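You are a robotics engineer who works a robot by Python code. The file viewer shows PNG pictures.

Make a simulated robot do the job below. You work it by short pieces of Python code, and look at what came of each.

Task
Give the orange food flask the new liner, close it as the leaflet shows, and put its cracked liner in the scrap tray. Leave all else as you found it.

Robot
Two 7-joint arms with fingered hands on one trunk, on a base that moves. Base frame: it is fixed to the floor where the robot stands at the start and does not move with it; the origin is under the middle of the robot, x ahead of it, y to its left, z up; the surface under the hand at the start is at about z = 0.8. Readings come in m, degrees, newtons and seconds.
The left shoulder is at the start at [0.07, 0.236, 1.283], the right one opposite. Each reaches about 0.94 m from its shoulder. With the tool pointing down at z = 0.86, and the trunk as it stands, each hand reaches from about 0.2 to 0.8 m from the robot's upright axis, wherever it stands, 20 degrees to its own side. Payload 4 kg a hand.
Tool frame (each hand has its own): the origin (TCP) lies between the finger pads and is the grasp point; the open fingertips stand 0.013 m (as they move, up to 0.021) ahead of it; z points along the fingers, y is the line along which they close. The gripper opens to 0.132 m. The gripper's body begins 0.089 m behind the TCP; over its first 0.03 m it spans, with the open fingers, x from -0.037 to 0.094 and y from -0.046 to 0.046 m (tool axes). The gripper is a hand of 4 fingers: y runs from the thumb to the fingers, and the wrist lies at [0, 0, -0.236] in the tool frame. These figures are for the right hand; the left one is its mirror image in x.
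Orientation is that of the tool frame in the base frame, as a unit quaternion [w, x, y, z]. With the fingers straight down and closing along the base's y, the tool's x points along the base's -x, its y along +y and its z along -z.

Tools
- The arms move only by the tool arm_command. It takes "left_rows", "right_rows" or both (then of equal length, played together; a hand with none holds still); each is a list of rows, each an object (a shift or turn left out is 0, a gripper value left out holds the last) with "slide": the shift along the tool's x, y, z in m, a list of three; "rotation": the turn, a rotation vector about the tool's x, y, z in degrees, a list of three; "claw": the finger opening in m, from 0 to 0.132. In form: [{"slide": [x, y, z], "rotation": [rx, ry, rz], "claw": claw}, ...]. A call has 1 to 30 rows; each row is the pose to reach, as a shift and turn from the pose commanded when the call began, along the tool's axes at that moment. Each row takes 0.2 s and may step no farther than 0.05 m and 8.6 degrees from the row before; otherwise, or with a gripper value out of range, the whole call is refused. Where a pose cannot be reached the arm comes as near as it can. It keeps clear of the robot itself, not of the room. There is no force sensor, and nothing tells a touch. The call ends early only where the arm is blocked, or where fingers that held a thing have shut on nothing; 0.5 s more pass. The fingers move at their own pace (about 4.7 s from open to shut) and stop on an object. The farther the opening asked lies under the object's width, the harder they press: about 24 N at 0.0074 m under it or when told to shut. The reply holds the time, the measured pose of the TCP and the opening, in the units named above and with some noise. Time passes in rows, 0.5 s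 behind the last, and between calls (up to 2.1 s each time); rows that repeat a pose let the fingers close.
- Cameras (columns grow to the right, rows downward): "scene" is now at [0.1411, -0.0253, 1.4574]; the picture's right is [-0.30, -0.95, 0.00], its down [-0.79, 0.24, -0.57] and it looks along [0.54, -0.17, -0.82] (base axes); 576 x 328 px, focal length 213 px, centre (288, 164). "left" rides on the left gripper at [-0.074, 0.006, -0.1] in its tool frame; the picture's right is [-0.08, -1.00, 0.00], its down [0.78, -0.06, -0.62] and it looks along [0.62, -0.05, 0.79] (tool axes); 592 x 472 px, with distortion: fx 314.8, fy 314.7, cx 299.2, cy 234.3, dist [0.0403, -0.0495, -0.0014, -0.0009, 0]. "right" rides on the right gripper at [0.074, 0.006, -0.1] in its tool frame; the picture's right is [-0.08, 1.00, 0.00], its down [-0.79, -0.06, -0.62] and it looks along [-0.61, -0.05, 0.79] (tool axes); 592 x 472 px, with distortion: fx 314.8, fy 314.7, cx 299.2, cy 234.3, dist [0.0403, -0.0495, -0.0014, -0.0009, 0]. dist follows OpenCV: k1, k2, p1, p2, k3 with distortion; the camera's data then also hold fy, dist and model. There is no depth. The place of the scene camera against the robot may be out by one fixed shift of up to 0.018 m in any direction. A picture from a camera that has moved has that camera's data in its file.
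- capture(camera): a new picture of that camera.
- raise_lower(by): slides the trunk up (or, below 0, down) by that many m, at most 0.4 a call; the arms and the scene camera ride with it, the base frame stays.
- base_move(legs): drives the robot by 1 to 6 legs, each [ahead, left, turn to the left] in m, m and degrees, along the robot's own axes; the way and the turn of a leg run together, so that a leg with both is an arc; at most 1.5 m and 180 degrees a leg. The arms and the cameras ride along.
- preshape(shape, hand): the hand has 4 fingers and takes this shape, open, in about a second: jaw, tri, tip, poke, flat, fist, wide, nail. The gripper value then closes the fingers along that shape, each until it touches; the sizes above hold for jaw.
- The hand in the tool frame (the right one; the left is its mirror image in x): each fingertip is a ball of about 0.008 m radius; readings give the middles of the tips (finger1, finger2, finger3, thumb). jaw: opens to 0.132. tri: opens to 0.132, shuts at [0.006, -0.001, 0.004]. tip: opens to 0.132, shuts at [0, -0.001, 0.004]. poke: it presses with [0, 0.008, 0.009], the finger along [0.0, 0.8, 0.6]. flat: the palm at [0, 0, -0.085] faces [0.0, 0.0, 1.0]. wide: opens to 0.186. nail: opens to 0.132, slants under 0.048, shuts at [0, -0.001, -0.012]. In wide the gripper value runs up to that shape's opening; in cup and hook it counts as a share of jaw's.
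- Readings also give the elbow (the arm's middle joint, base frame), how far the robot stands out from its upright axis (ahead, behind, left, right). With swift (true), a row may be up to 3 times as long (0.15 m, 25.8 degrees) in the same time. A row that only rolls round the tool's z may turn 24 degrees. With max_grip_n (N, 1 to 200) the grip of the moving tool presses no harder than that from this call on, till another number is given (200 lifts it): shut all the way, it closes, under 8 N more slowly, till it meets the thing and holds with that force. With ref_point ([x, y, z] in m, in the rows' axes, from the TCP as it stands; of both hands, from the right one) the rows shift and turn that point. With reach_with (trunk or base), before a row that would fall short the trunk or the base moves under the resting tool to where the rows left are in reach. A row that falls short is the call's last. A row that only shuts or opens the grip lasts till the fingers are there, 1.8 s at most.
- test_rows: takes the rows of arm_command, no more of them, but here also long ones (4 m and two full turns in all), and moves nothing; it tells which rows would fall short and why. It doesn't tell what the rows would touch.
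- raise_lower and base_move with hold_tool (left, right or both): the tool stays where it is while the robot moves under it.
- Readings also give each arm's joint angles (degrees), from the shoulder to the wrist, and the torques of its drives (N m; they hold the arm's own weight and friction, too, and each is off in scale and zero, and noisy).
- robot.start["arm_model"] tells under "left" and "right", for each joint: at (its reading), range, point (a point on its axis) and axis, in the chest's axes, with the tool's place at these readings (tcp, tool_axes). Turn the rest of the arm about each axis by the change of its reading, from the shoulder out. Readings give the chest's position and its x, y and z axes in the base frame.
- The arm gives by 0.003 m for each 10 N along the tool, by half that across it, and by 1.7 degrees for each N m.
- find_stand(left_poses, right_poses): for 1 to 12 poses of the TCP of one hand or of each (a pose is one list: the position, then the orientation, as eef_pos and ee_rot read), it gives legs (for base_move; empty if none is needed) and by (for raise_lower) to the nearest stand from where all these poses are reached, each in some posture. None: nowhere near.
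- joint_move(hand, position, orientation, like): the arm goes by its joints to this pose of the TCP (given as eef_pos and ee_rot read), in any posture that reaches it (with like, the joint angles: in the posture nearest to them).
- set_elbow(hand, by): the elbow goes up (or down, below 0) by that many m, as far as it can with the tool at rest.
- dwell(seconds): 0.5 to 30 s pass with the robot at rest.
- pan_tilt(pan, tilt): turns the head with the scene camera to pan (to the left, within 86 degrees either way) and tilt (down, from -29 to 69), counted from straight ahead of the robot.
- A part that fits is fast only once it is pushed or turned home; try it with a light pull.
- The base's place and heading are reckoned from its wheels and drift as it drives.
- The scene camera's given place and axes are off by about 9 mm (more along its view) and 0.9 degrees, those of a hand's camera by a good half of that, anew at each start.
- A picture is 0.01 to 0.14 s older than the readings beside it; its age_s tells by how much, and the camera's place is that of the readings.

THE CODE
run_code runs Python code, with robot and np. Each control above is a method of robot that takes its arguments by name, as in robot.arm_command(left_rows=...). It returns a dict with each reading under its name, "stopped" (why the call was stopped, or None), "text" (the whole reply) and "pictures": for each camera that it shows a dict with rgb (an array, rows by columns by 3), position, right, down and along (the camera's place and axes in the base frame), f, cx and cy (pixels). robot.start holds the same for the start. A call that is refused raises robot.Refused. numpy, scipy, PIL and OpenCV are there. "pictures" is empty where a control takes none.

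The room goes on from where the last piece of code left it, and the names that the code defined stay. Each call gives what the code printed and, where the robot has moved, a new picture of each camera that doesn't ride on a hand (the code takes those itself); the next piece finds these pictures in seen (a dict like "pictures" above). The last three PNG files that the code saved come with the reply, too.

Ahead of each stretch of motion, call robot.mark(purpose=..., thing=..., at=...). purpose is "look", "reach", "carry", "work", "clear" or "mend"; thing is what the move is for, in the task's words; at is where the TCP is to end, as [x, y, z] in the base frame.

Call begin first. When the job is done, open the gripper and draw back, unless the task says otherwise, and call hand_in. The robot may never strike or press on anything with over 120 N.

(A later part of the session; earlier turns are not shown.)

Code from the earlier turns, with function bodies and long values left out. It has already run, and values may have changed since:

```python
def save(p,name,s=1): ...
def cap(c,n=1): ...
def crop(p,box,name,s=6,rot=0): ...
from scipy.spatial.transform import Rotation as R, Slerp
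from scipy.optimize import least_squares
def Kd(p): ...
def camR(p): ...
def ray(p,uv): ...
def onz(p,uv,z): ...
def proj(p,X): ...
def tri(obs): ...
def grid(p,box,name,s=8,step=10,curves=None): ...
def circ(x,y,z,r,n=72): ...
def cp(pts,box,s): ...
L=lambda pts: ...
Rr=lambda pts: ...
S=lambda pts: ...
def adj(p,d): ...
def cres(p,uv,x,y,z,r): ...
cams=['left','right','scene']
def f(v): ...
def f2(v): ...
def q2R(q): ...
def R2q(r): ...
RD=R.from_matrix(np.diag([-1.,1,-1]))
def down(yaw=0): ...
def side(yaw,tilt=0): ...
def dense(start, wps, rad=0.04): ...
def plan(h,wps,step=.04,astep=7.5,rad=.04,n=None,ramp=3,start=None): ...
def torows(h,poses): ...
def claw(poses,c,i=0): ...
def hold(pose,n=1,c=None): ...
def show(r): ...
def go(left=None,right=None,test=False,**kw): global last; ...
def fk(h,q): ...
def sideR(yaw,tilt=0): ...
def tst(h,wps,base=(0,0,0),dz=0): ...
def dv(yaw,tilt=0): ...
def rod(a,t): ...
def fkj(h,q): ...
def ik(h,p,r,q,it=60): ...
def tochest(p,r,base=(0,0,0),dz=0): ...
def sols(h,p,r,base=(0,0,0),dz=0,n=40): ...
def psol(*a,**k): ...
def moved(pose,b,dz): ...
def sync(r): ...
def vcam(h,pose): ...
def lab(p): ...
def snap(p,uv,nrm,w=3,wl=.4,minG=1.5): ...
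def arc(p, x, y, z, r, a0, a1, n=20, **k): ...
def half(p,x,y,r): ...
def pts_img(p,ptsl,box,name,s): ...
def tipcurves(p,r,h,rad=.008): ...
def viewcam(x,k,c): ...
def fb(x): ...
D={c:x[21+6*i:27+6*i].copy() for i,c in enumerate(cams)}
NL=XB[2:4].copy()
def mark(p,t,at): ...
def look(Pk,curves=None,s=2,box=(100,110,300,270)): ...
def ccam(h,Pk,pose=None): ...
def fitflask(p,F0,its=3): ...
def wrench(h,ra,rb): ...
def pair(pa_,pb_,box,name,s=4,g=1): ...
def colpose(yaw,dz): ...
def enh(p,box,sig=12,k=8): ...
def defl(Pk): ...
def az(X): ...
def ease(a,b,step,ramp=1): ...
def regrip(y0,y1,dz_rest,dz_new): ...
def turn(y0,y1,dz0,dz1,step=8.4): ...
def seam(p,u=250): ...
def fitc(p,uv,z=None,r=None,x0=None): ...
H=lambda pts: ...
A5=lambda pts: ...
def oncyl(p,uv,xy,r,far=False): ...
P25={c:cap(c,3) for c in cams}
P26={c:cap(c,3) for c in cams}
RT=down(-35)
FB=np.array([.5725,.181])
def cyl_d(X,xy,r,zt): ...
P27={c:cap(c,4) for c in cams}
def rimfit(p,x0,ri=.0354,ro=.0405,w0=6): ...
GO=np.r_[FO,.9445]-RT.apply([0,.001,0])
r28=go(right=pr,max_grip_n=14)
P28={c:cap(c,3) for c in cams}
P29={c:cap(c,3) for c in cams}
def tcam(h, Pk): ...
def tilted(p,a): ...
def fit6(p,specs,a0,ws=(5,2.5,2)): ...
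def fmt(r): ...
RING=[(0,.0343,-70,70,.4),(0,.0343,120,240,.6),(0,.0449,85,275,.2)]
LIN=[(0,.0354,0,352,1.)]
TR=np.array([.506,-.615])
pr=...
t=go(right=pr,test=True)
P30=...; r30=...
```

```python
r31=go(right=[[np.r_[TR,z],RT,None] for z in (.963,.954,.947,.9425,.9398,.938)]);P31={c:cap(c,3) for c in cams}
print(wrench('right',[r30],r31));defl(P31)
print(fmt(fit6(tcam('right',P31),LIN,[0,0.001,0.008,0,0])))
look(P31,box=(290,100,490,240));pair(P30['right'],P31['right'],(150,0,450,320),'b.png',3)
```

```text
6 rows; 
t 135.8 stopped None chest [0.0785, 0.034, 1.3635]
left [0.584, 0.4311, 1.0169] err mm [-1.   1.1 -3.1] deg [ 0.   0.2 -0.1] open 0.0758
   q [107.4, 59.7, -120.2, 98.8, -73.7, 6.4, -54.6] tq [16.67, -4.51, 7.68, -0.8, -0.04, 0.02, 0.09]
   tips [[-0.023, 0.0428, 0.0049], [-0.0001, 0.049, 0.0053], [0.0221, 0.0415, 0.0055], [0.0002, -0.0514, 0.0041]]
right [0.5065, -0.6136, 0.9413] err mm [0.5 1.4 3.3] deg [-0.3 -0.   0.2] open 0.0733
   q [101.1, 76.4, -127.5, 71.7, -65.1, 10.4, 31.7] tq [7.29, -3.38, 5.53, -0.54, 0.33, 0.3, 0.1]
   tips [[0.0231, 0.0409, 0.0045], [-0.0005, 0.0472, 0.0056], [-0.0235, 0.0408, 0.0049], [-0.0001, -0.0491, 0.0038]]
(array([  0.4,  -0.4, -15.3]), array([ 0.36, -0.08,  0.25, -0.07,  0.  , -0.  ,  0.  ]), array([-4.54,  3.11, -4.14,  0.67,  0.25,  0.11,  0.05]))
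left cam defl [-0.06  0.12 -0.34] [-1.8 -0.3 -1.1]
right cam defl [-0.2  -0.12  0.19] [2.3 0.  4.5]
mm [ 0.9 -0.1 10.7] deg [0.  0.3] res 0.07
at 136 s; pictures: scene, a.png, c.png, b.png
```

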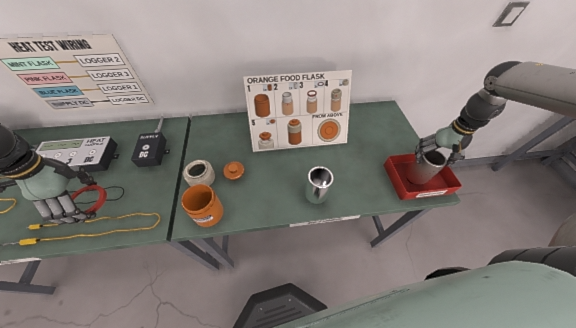

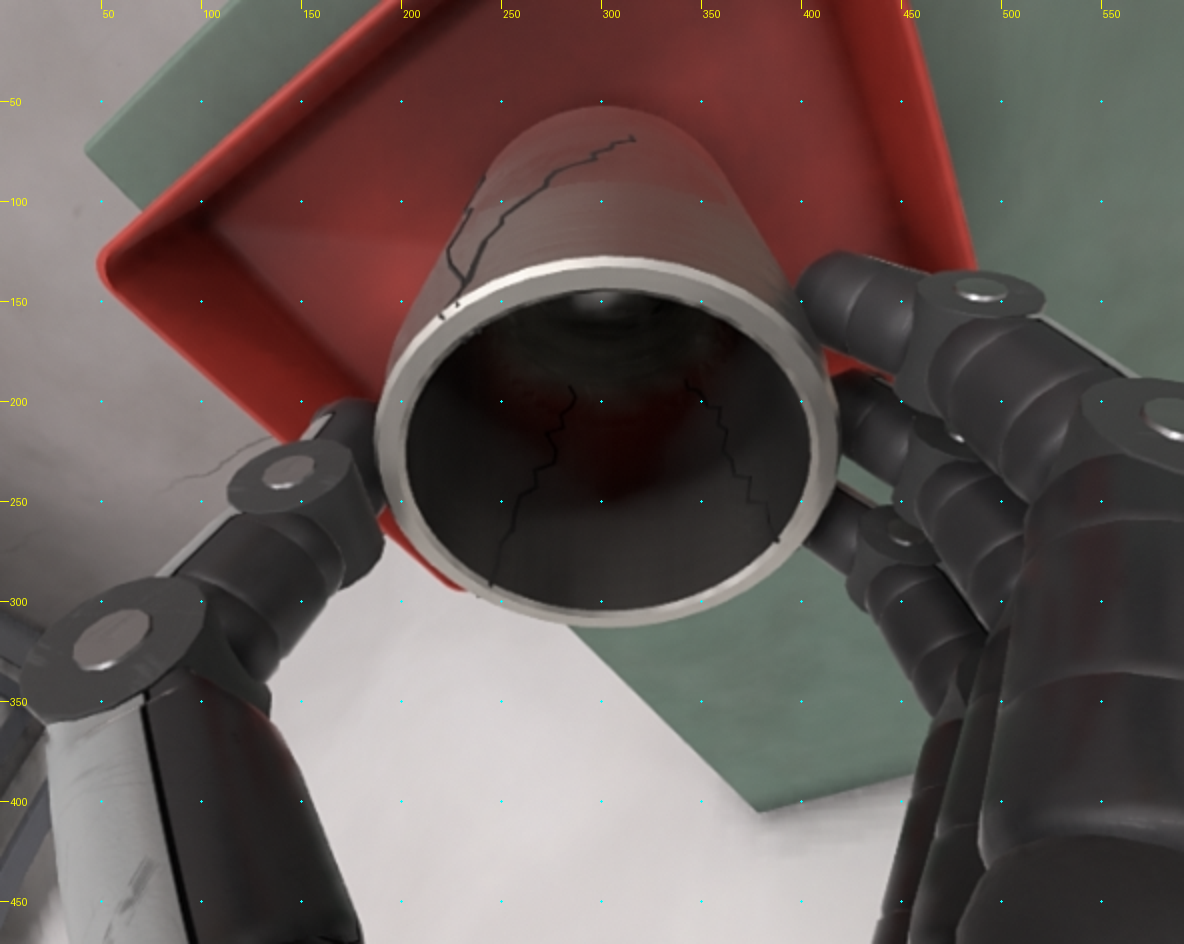

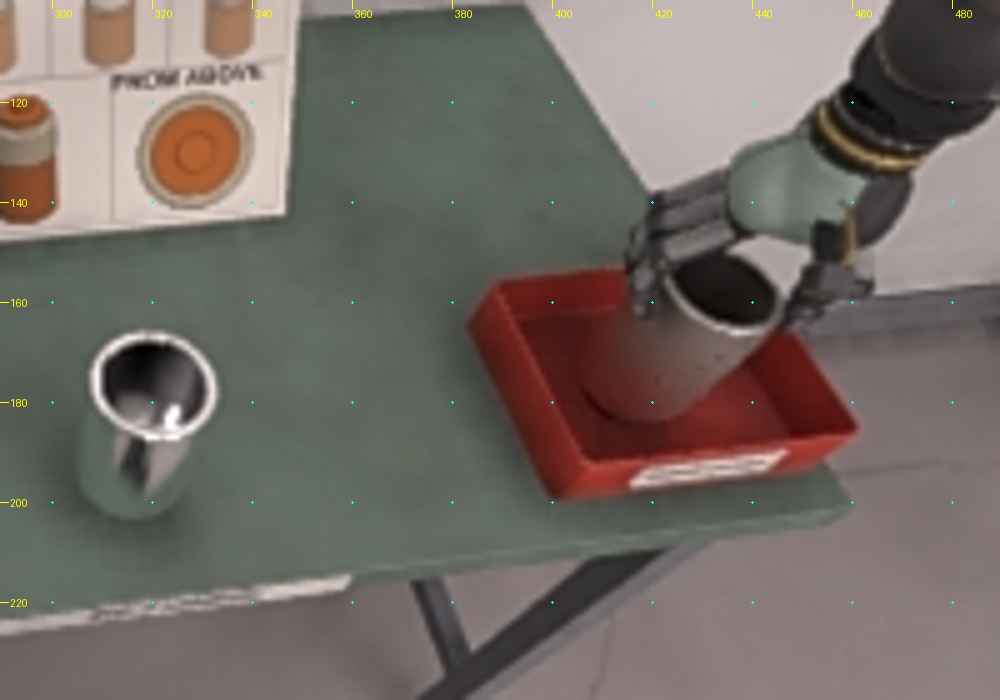

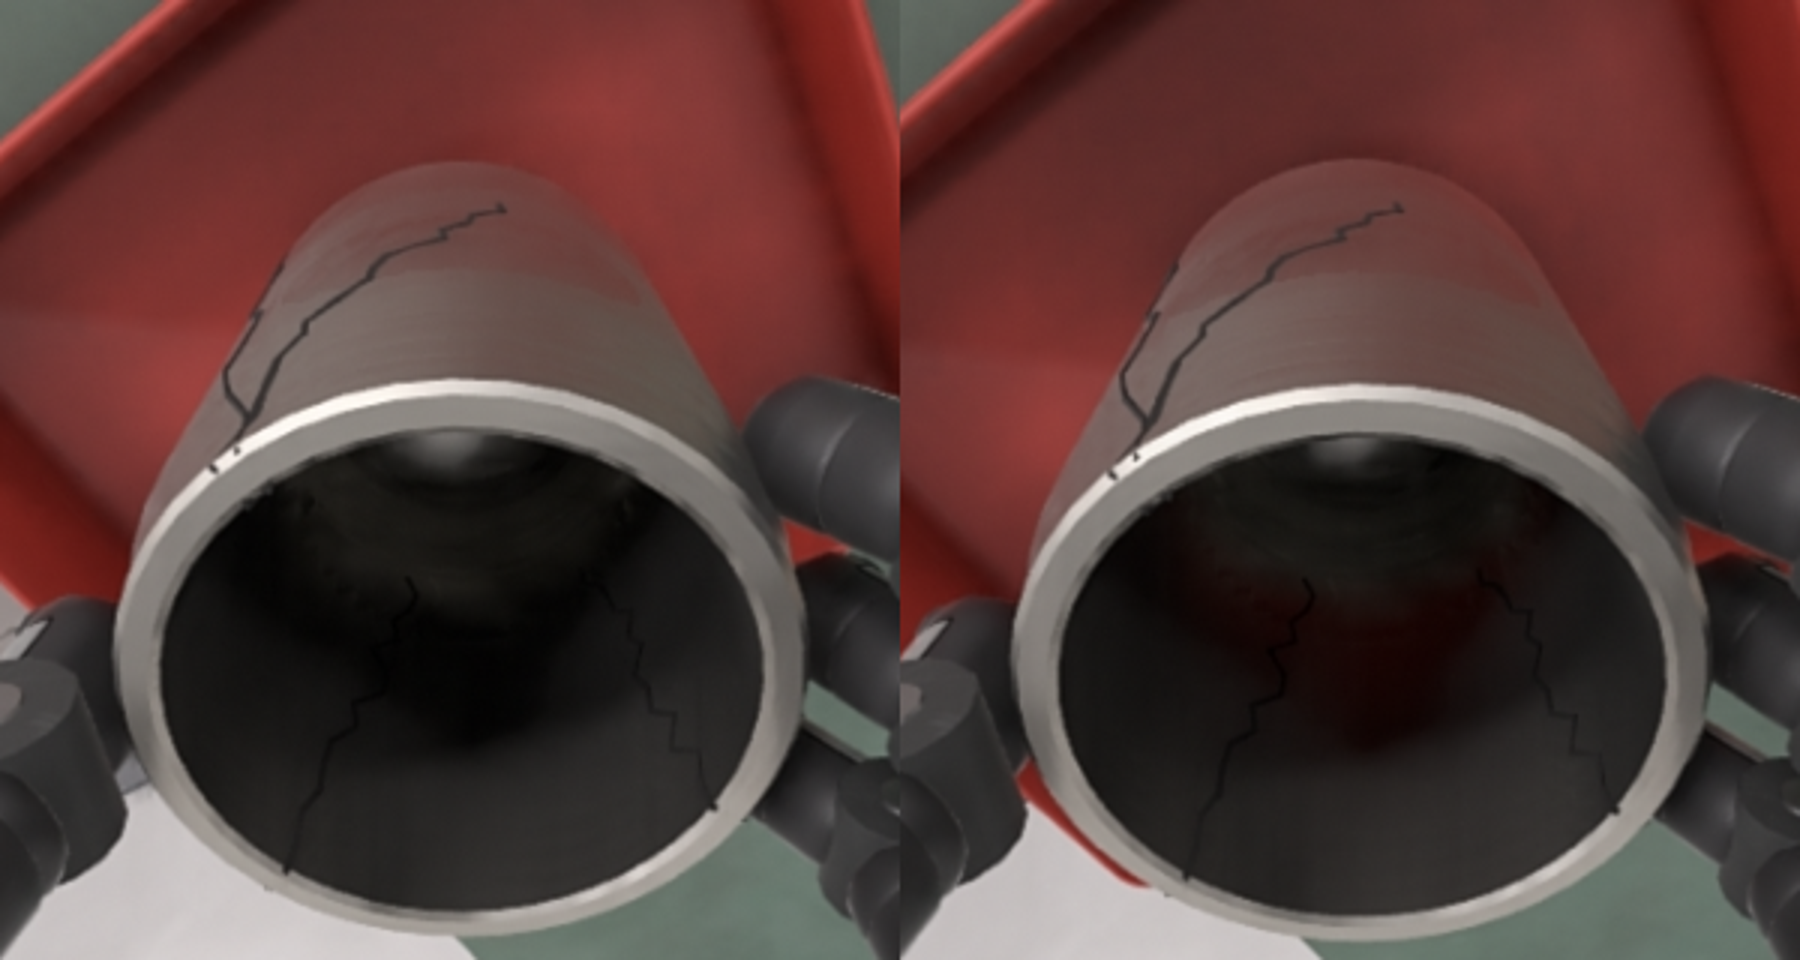

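```python
mark('clear','cracked liner',(*TR,1.0))
pr=[[np.r_[TR,.9413],RT,None]];pr+=hold(pr[-1],1)+hold(pr[-1],1,.114)
r32=go(right=pr);P32={c:cap(c,2) for c in cams}
fr=fit6(tcam('right',P32),LIN,[0,0.001,0.01,0,0]);print(fmt(fr))
if np.linalg.norm(fr[0][:2])<.006 and r32['right_opening']>.105:
    mark('reach','new liner',(*NL,.94))
    pr=plan('right',[((*TR,1.015),RT,.025),((*NL,1.025),RT,.04),((*NL,.99),RT)],step=.045,ramp=2)
    t=go(right=pr,test=True)
    if 'every row' in t['text']:
        r33=go(right=pr);P33={c:cap(c,4) for c in cams}
        look(P33,[circ(*NL,.948,.0354)],box=(290,100,490,240))
        print(fmt(fit6(ccam('right',P33),LIN,[*NL,.948,0,0],ws=(6,4,2.5,2))));defl(P33)
```

```text
3 rows; 
t 138.0 stopped None chest [0.0791, 0.032, 1.3632]
left [0.5845, 0.4297, 1.0179] err mm [-0.5 -0.3 -2.1] deg [ 0.1  0.2 -0.1] open 0.0758
   q [107.5, 59.8, -120.2, 98.8, -73.8, 6.4, -54.5] tq [17.17, -4.76, 7.96, -0.65, -0.1, -0.01, 0.23]
   tips [[-0.023, 0.0428, 0.0049], [-0.0001, 0.049, 0.0053], [0.0221, 0.0415, 0.0055], [0.0002, -0.0514, 0.0041]]
right [0.5054, -0.6147, 0.9394] err mm [-0.6  0.3 -1.9] deg [0.  0.  0.2] open 0.1148
   q [101.1, 76.7, -127.4, 71.8, -65.1, 10.5, 31.6] tq [12.0, -4.25, 8.2, -1.11, 0.03, 0.17, 0.12]
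   tips [[0.0228, 0.0644, 0.0052], [0.0003, 0.0662, 0.0045], [-0.0224, 0.0644, 0.006], [-0.0007, -0.0665, 0.0044]]
mm [ 1.4  1.2 12.6] deg [-0.2 -0.1] res 0.09
14 every row is in reach
right fingertips at the last pose, as now bent (base frame): [[0.55, -0.142, 0.984], [0.569, -0.155, 0.984], [0.587, -0.17, 0.983], [0.493, -0.264, 0.984]]
14 rows; 
t 141.3 stopped None chest [0.0789, 0.0343, 1.3633]
left [0.5836, 0.4298, 1.0186] err mm [-1.4 -0.2 -1.4] deg [ 0.   0.2 -0.1] open 0.0758
   q [107.5, 59.9, -120.2, 99.0, -73.8, 6.3, -54.5] tq [17.1, -4.43, 7.94, -0.82, -0.12, 0.02, 0.18]
   tips [[-0.023, 0.0428, 0.0049], [-0.0001, 0.049, 0.0053], [0.0221, 0.0415, 0.0055], [0.0002, -0.0514, 0.0041]]
right [0.5307, -0.2084, 0.9879] err mm [-1.8  0.5 -2.1] deg [-0.1  0.   0.1] open 0.1148
   q [101.7, 47.6, -117.3, 116.4, -69.8, -1.2, 101.7] tq [17.91, -0.65, 9.49, 0.59, 0.26, 0.03, 0.07]
   tips [[0.0228, 0.0644, 0.0052], [-0.0004, 0.0652, 0.0044], [-0.0224, 0.0644, 0.006], [-0.0007, -0.0665, 0.0044]]
mm [ 533.  -206.1  950.3] deg [-3.4 -6.2] res 0.30
left cam defl [-0.19  0.12 -0.26] [-2.  -0.7 -1. ]
right cam defl [-0.05  0.09  0.02] [-0.7  1.5 -2.5]
at 141 s; pictures: scene, a.png, b.png, c.png
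```

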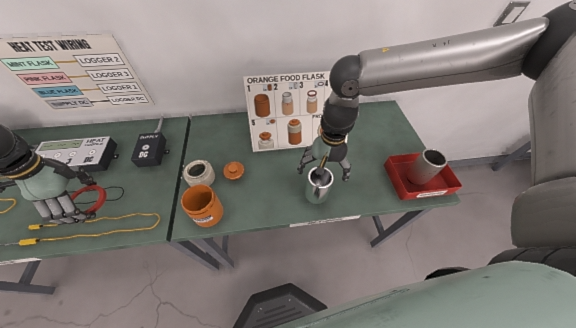

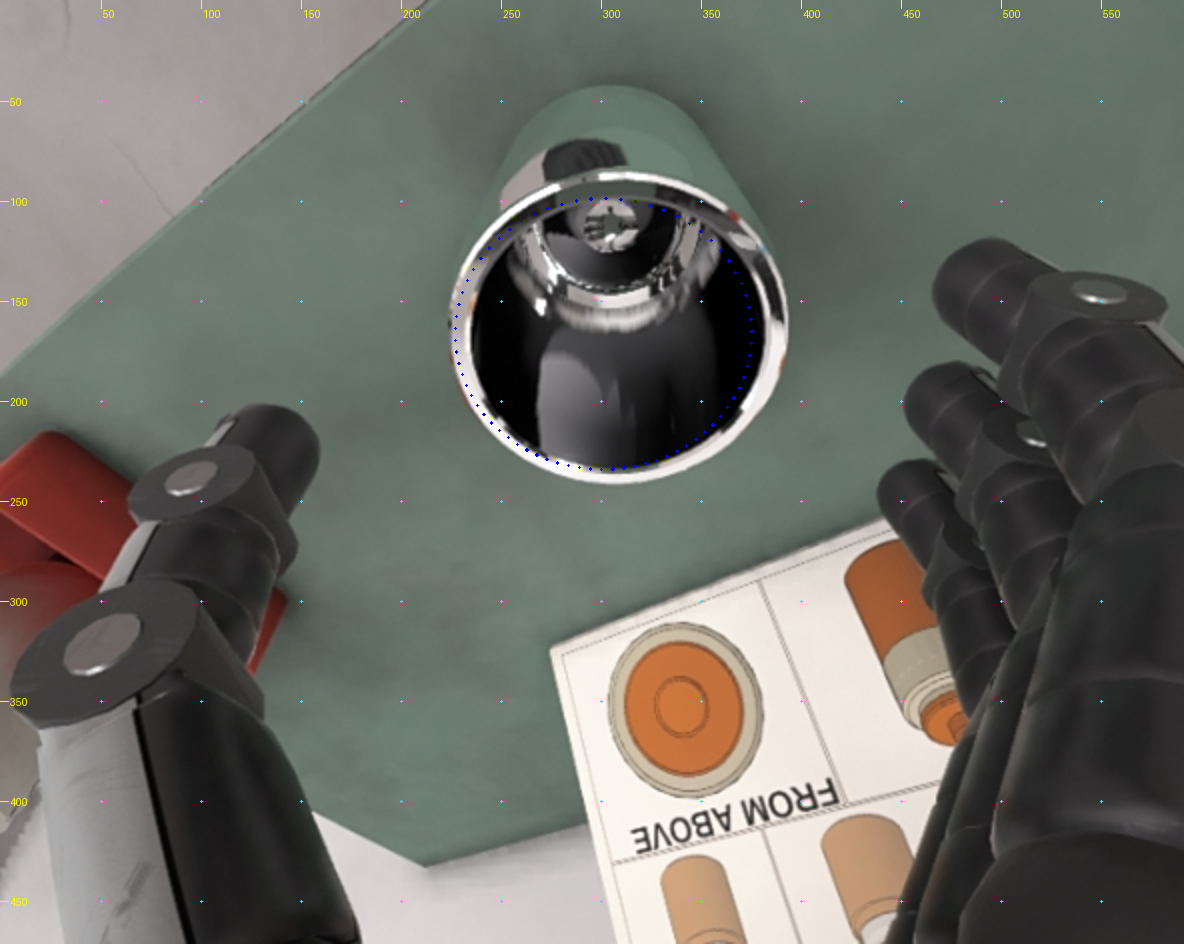

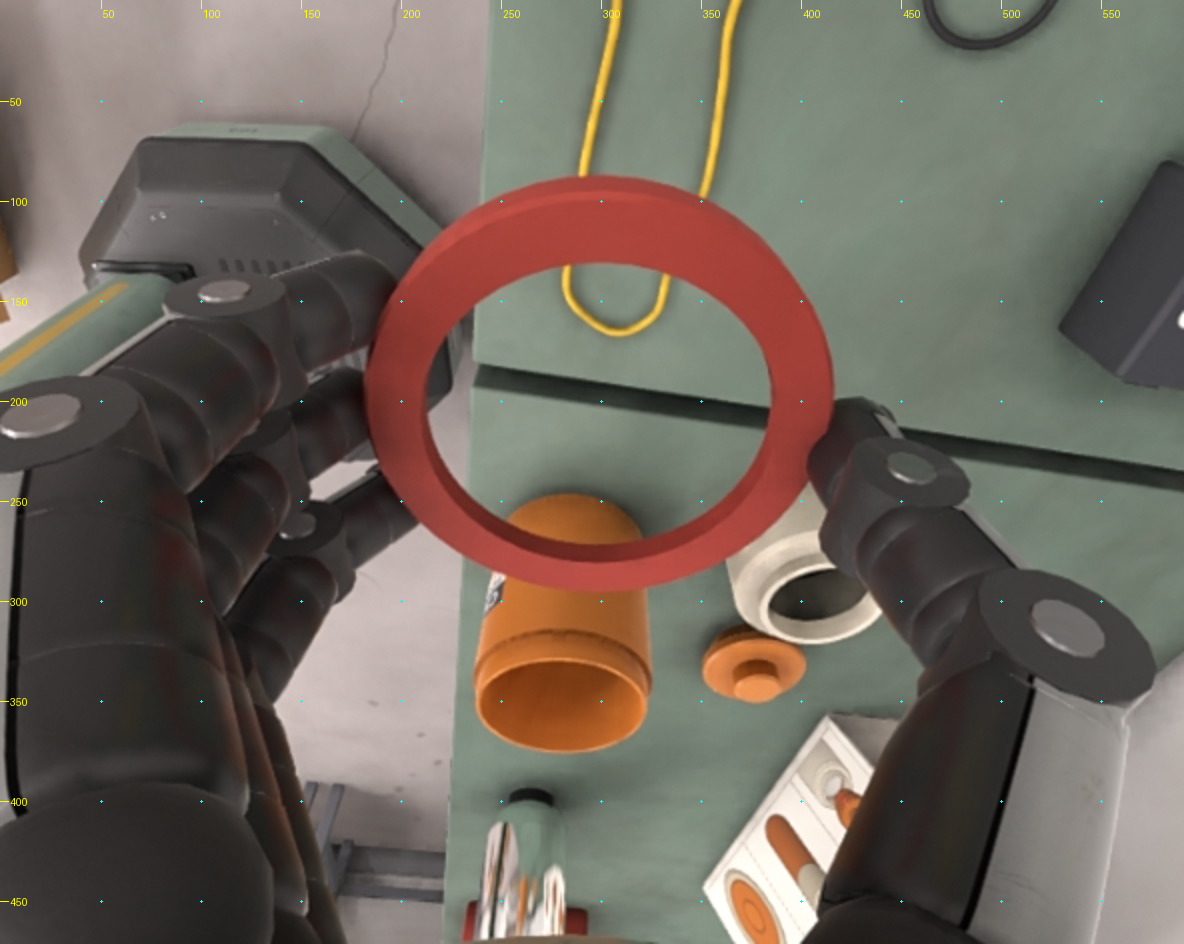

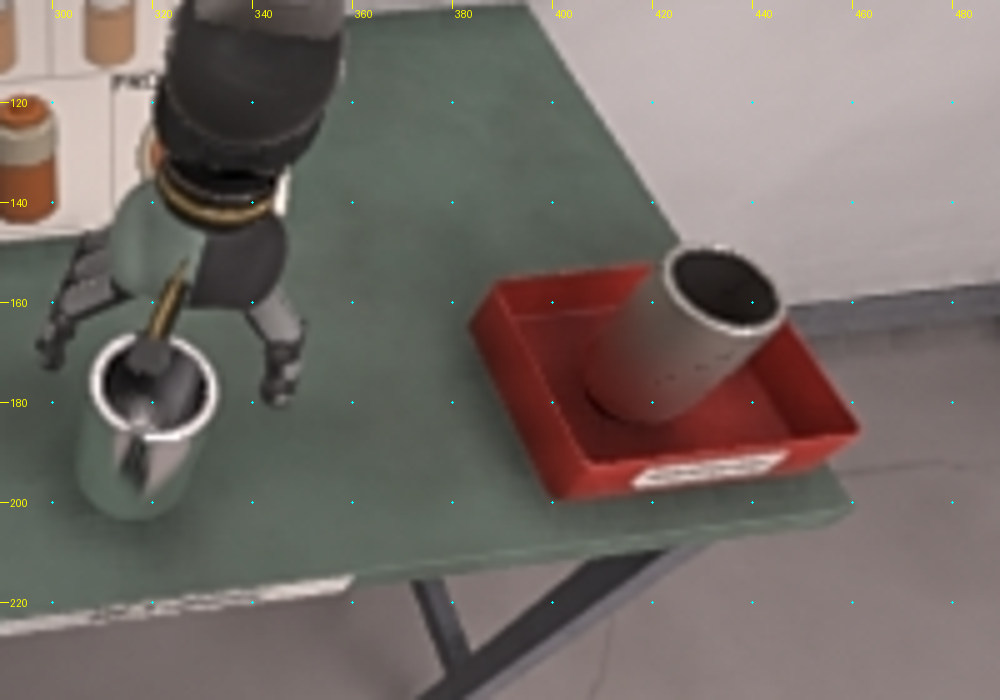

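```python
p=ccam('right',P33)
ri=H([(620,197),(550,208),(500,248),(472,310),(478,380),(530,443),(615,470),(690,452),(745,400),(766,330),(745,260),(690,213)])
ro=H([(620,168),(540,184),(480,235),(449,320),(465,395),(525,457),(615,484),(700,464),(765,405),(788,325),(765,245),(700,190)])
ci,e=fitc(p,ri,r=.0354,x0=[*NL,.948]);print(ci,e,fitc(p,ro,r=.0405,x0=[*NL,.948]))
uv=arc(p,*ci,0,352,45,w=1.5,wl=1);ci,e=fitc(p,uv,r=.0354,x0=ci[:3]);print(ci,e)
p=ccam('right',P27,[np.r_[FB,1.0015],RT]);uv=arc(p,.5743,.181,.9525,.0354,0,352,45,w=2,wl=1);print('old',fitc(p,uv,r=.0354,x0=[*FB,.95]))
```

```text
[ 0.5351 -0.2075  0.9508  0.0354] 0.22 (array([ 0.5351, -0.2074,  0.9504,  0.0405]), np.float64(0.47))
[ 0.5358 -0.2079  0.9497  0.0354] 0.09
old (array([0.5742, 0.1808, 0.952 , 0.0354]), np.float64(0.08))
at 141 s; pictures: none, as the robot has not moved
```

```python
NL=np.array([.5355,-.2077]);GN=np.r_[NL,.941]-RT.apply([0,.0003,0])
mark('reach','new liner',GN)
pr=plan('right',[(GN+[0,0,.025],RT,.01),(GN,RT)],step=.02,ramp=1);pr+=hold(pr[-1],1)+hold(pr[-1],2,0.)
r34=go(right=pr,max_grip_n=14);P34={c:cap(c,3) for c in cams}
fr=fit6(tcam('right',P34),LIN,[0.0005,0.0,0.009,0,0],ws=(3,2,1.5));print(fmt(fr))
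if .069<r34['right_opening']<.078:
    mark('carry','new liner',GO)
    pr=[[GN+[0,0,d],RT,None] for d in (.004,.014,.032)]
    pr+=plan('right',[(GN+[0,0,.11],RT,.05),((.56,.02,1.11),RT,.08),(GO+[0,0,.165],RT,.02),(GO+[0,0,.138],RT)],step=.042,ramp=2,start=pr[-1])[1:]
    t=go(right=pr,test=True)
    if 'every row' in t['text']:
        r35=go(right=pr);P35={c:cap(c,4) for c in cams}
        print(fmt(fit6(tcam('right',P35),LIN,fr[0],ws=(3,2,1.5))));defl(P35)
        look(P35)
```

```text
7 rows; 
t 145.9 stopped None chest [0.0792, 0.0347, 1.3632]
left [0.5839, 0.4302, 1.0184] err mm [-1.1  0.2 -1.6] deg [ 0.   0.2 -0.1] open 0.0759
   q [107.5, 59.8, -120.2, 99.0, -73.8, 6.3, -54.5] tq [17.12, -4.26, 7.88, -0.72, -0.13, 0.0, 0.22]
   tips [[-0.023, 0.0428, 0.0049], [-0.0001, 0.049, 0.0053], [0.0221, 0.0415, 0.0055], [0.0002, -0.0514, 0.0041]]
right [0.5334, -0.2065, 0.9404] err mm [-1.9  1.4 -0.6] deg [0.  0.  0.2] open 0.071
   q [95.6, 46.0, -118.6, 112.3, -65.6, -5.6, 99.0] tq [17.88, 0.58, 9.04, 0.49, 0.03, 0.12, 0.09]
   tips [[0.0227, 0.0389, 0.0051], [0.0007, 0.044, 0.0052], [-0.0227, 0.0388, 0.0047], [0.0001, -0.0489, 0.0039]]
mm [ 0.   0.1 10.3] deg [-2.1 -0.1] res 0.20
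16 every row is in reach
right fingertips at the last pose, as now bent (base frame): [[0.576, 0.225, 1.077], [0.598, 0.217, 1.077], [0.614, 0.199, 1.077], [0.544, 0.14, 1.077]]
16 rows; 
t 149.6 stopped None chest [0.0805, 0.0356, 1.3637]
left [0.5833, 0.4307, 1.018] err mm [-1.7  0.7 -2. ] deg [-0.1  0.1 -0.1] open 0.0759
   q [107.7, 59.8, -120.1, 99.3, -74.0, 6.3, -54.2] tq [17.4, -3.53, 7.59, -0.78, -0.03, -0.04, 0.15]
   tips [[-0.023, 0.0428, 0.0049], [-0.0001, 0.049, 0.0053], [0.0221, 0.0415, 0.0055], [0.0002, -0.0514, 0.0041]]
right [0.5736, 0.1812, 1.081] err mm [ 0.2  1.  -1.5] deg [-0.1  0.1  0.2] open 0.0709
   q [111.1, -15.6, -113.1, 72.9, -67.9, 27.6, 124.7] tq [19.86, 5.67, 8.62, -3.3, 0.14, -0.02, 0.14]
   tips [[0.0227, 0.0389, 0.0051], [0.0007, 0.044, 0.0052], [-0.0227, 0.0388, 0.0047], [0.0001, -0.0489, 0.0039]]
mm [-0.6 -0.3 10.9] deg [-1.4  0.3] res 0.16
left cam defl [-0.15  0.2  -0.32] [-0.5  1.1 -1. ]
right cam defl [-0.09  0.09  0.15] [ 1.2  1.7 -1.3]
at 150 s; pictures: scene, a.png, b.png, c.png
```

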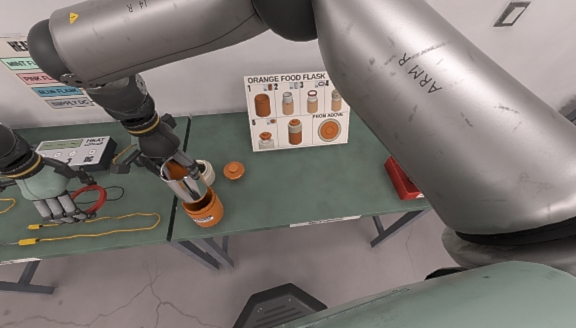

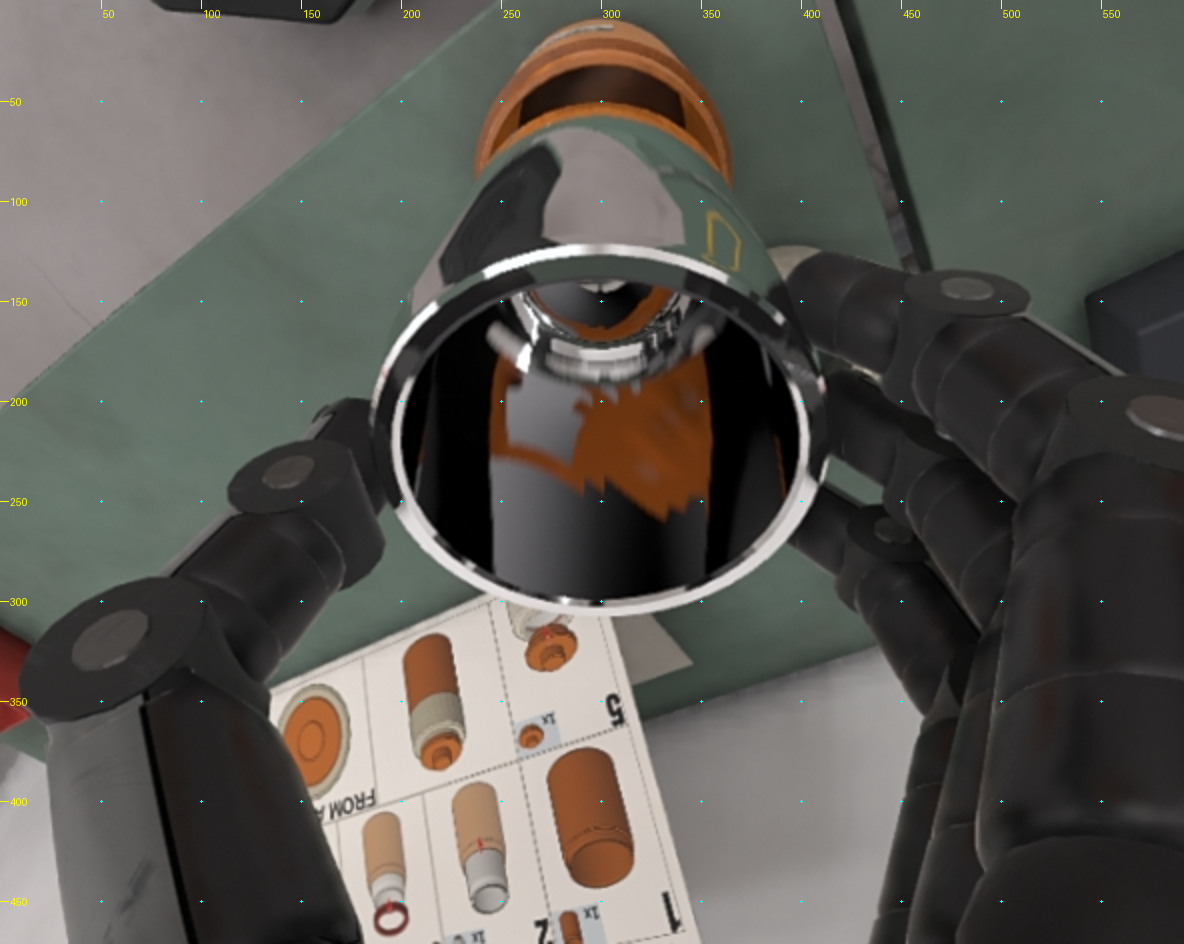

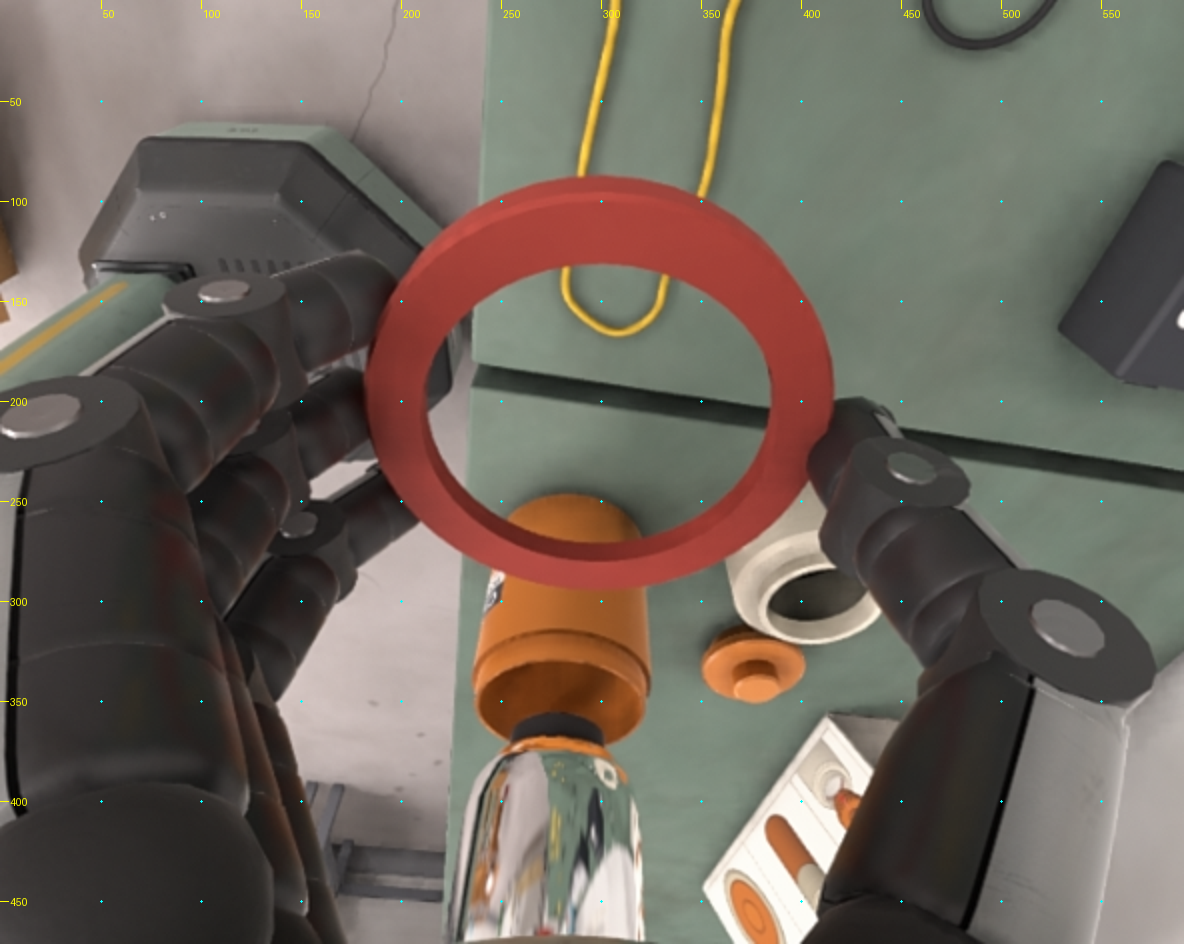

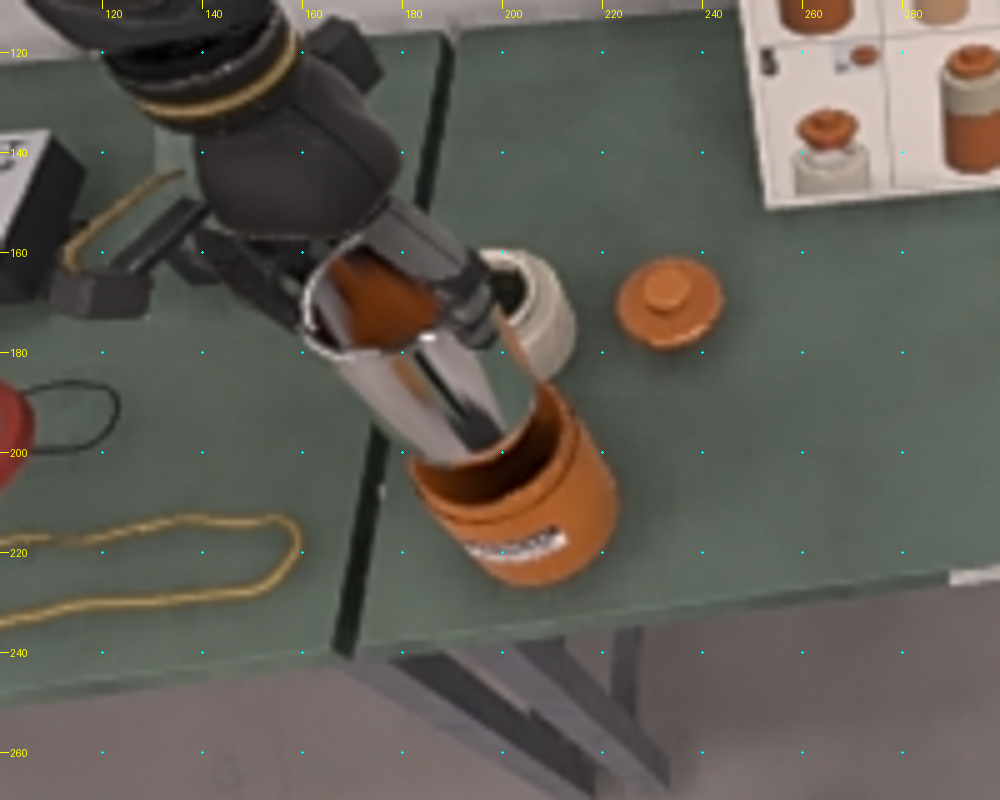

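```python
for nm,Pk in (('old',P30),('new table',P34),('new',P35)):
    p=tcam('right',Pk);c=np.array([0,0,-.105,.0415])
    for w in (4,2):
        uv=arc(p,*c,-50,50,20,w=w,wl=1,minG=.4)
        s=least_squares(lambda a:cres(p,uv,a[0],a[1],-.105,.0415),c[:2],loss='cauchy',f_scale=.5,x_scale=.001);c[:2]=s.x
    print(nm,(s.x*1e3).round(1),len(uv),np.median(abs(s.fun)).round(2))
p=tcam('right',P35);zr=.9275-1.081
uv=arc(p,0,0,zr,.0458,-45,45,14,w=2.5,wl=1);s=least_squares(lambda a:cres(p,uv,a[0],a[1],zr,.0458),[0,0],loss='cauchy',f_scale=.5,x_scale=.001);print('mouth',(s.x*1e3).round(1),np.median(abs(s.fun)))
zr=.911-1.081
uv=np.r_[arc(p,0,0,zr,.0512,-90,-50,8,w=3,wl=.1),arc(p,0,0,zr,.0512,50,90,8,w=3,wl=.1)];s=least_squares(lambda a:cres(p,uv,a[0],a[1],zr,.0512),[0,0],loss='cauchy',f_scale=.5,x_scale=.001);print('shoulder',(s.x*1e3).round(1),np.median(abs(s.fun)))
pL=adj(P35['left'],D['left'])
uv=arc(pL,.574,.18,.9275,.0458,-70,70,14,w=2,wl=1);s=least_squares(lambda a:cres(pL,uv,a[0],a[1],.9275,.0458),FB,loss='cauchy',f_scale=.5,x_scale=.001);print('mouth L',s.x.round(4));m=s.x
uv=arc(pL,.573,.18,.9425,.023,-70,70,14,w=3,wl=.5);print('foot L',fitc(pL,uv,z=.9425,x0=[*FB,.023]))
grid(pL,(215,300,345,470),'a.png',6,10,curves=[circ(*m,.9275,.0458),circ(*m,.9425,.023),circ(*m,.98,.043)])
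pair(P30['right'],P35['right'],(220,0,390,130),'b.png',5)
```

```text
old [0.8 0.6] 20 0.32
new table [-0.3 -0.8] 20 0.45
new [-0.6 -1.6] 19 0.26
mouth [-0.1  0.2] 0.16486226497172185
shoulder [-0.9  0.2] 0.1179081831896493
mouth L [0.573  0.1802]
foot L (array([0.5725, 0.1793, 0.9425, 0.0243]), np.float64(0.07))
at 150 s; pictures: a.png, b.png
```

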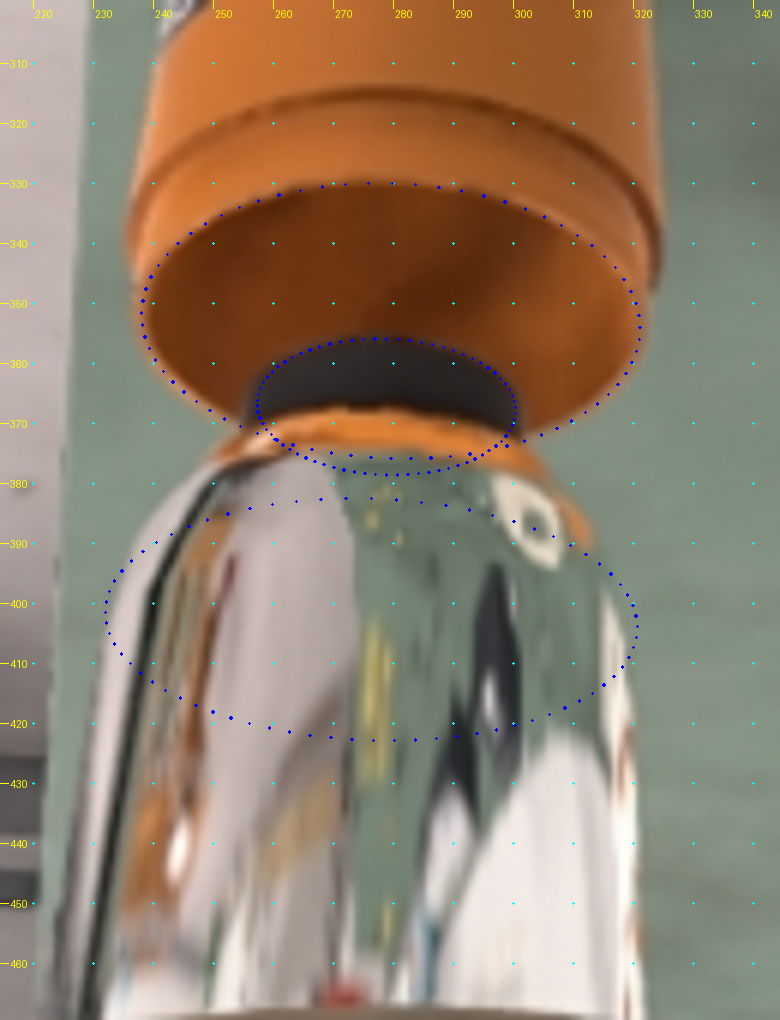

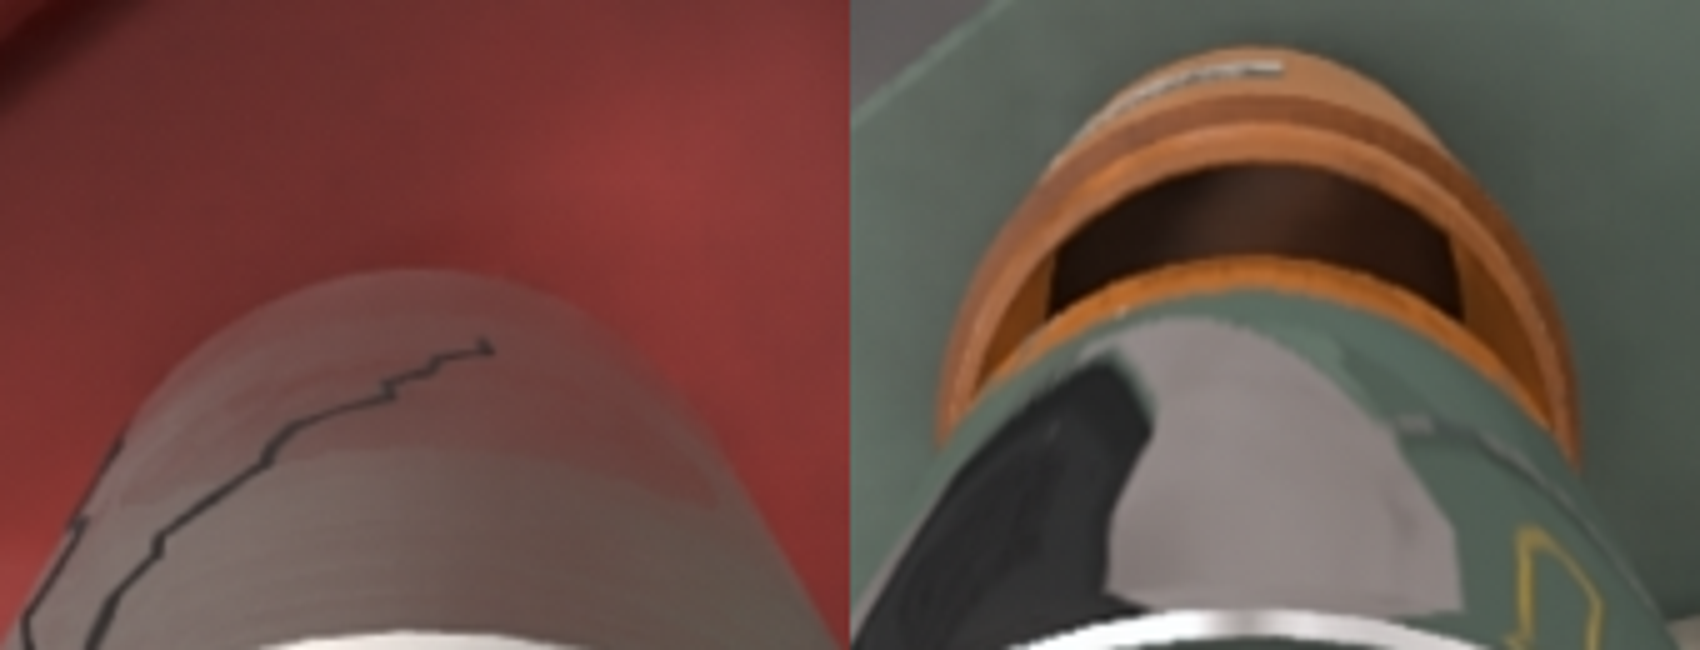

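```python
GI=GO+R.from_euler('z',-35,degrees=True).apply([.0007,.0013,0])
mark('carry','new liner',GI)
pr=[[GI+[0,0,d],RT,None] for d in (.132,.122,.110,.098,.086,.072,.057,.042,.029,.019,.012,.007,.0035,.001,-.001)]
r36=go(right=pr);P36={c:cap(c,4) for c in cams}
print(wrench('right',[r28],r36));defl(P36)
print(fmt(fit6(tcam('right',P36),LIN,fr[0],ws=(3,2,1.5))))
look(P36);pair(P28['left'],P36['left'],(215,290,345,430),'c.png',6)
```

```text
15 rows; 
t 152.8 stopped None chest [0.0783, 0.0381, 1.3628]
left [0.5832, 0.4313, 1.0174] err mm [-1.8  1.3 -2.6] deg [-0.1  0.1 -0.1] open 0.0759
   q [107.5, 59.8, -120.2, 99.2, -73.9, 6.2, -54.2] tq [16.63, -4.68, 7.9, -0.79, -0.01, 0.0, 0.09]
   tips [[-0.023, 0.0428, 0.0049], [-0.0001, 0.049, 0.0053], [0.0221, 0.0415, 0.0055], [0.0002, -0.0514, 0.0041]]
right [0.5742, 0.1829, 0.9438] err mm [-0.5  2.1  0.3] deg [0.  0.  0.1] open 0.0709
   q [92.6, -18.3, -117.4, 63.3, -65.3, 14.4, 119.2] tq [18.5, 0.46, 6.08, -1.99, -0.13, 0.17, 0.04]
   tips [[0.0227, 0.0389, 0.0051], [0.0007, 0.044, 0.0052], [-0.0227, 0.0388, 0.0047], [0.0001, -0.0489, 0.0039]]
(array([ 0.1, -0.3, -4.1]), array([ 0.43,  0.02,  0.23, -0.09,  0.  , -0.  ,  0.  ]), array([-1.53, -0.96, -1.54, -0.12, -0.12,  0.05, -0.09]))
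left cam defl [-0.15  0.12 -0.28] [-1.4  0.  -1.6]
right cam defl [-0.08 -0.17  0.07] [0.6 1.4 1.4]
mm [-0.  -0.  10.8] deg [-2.   0.4] res 0.16
at 153 s; pictures: scene, a.png, b.png, c.png
```

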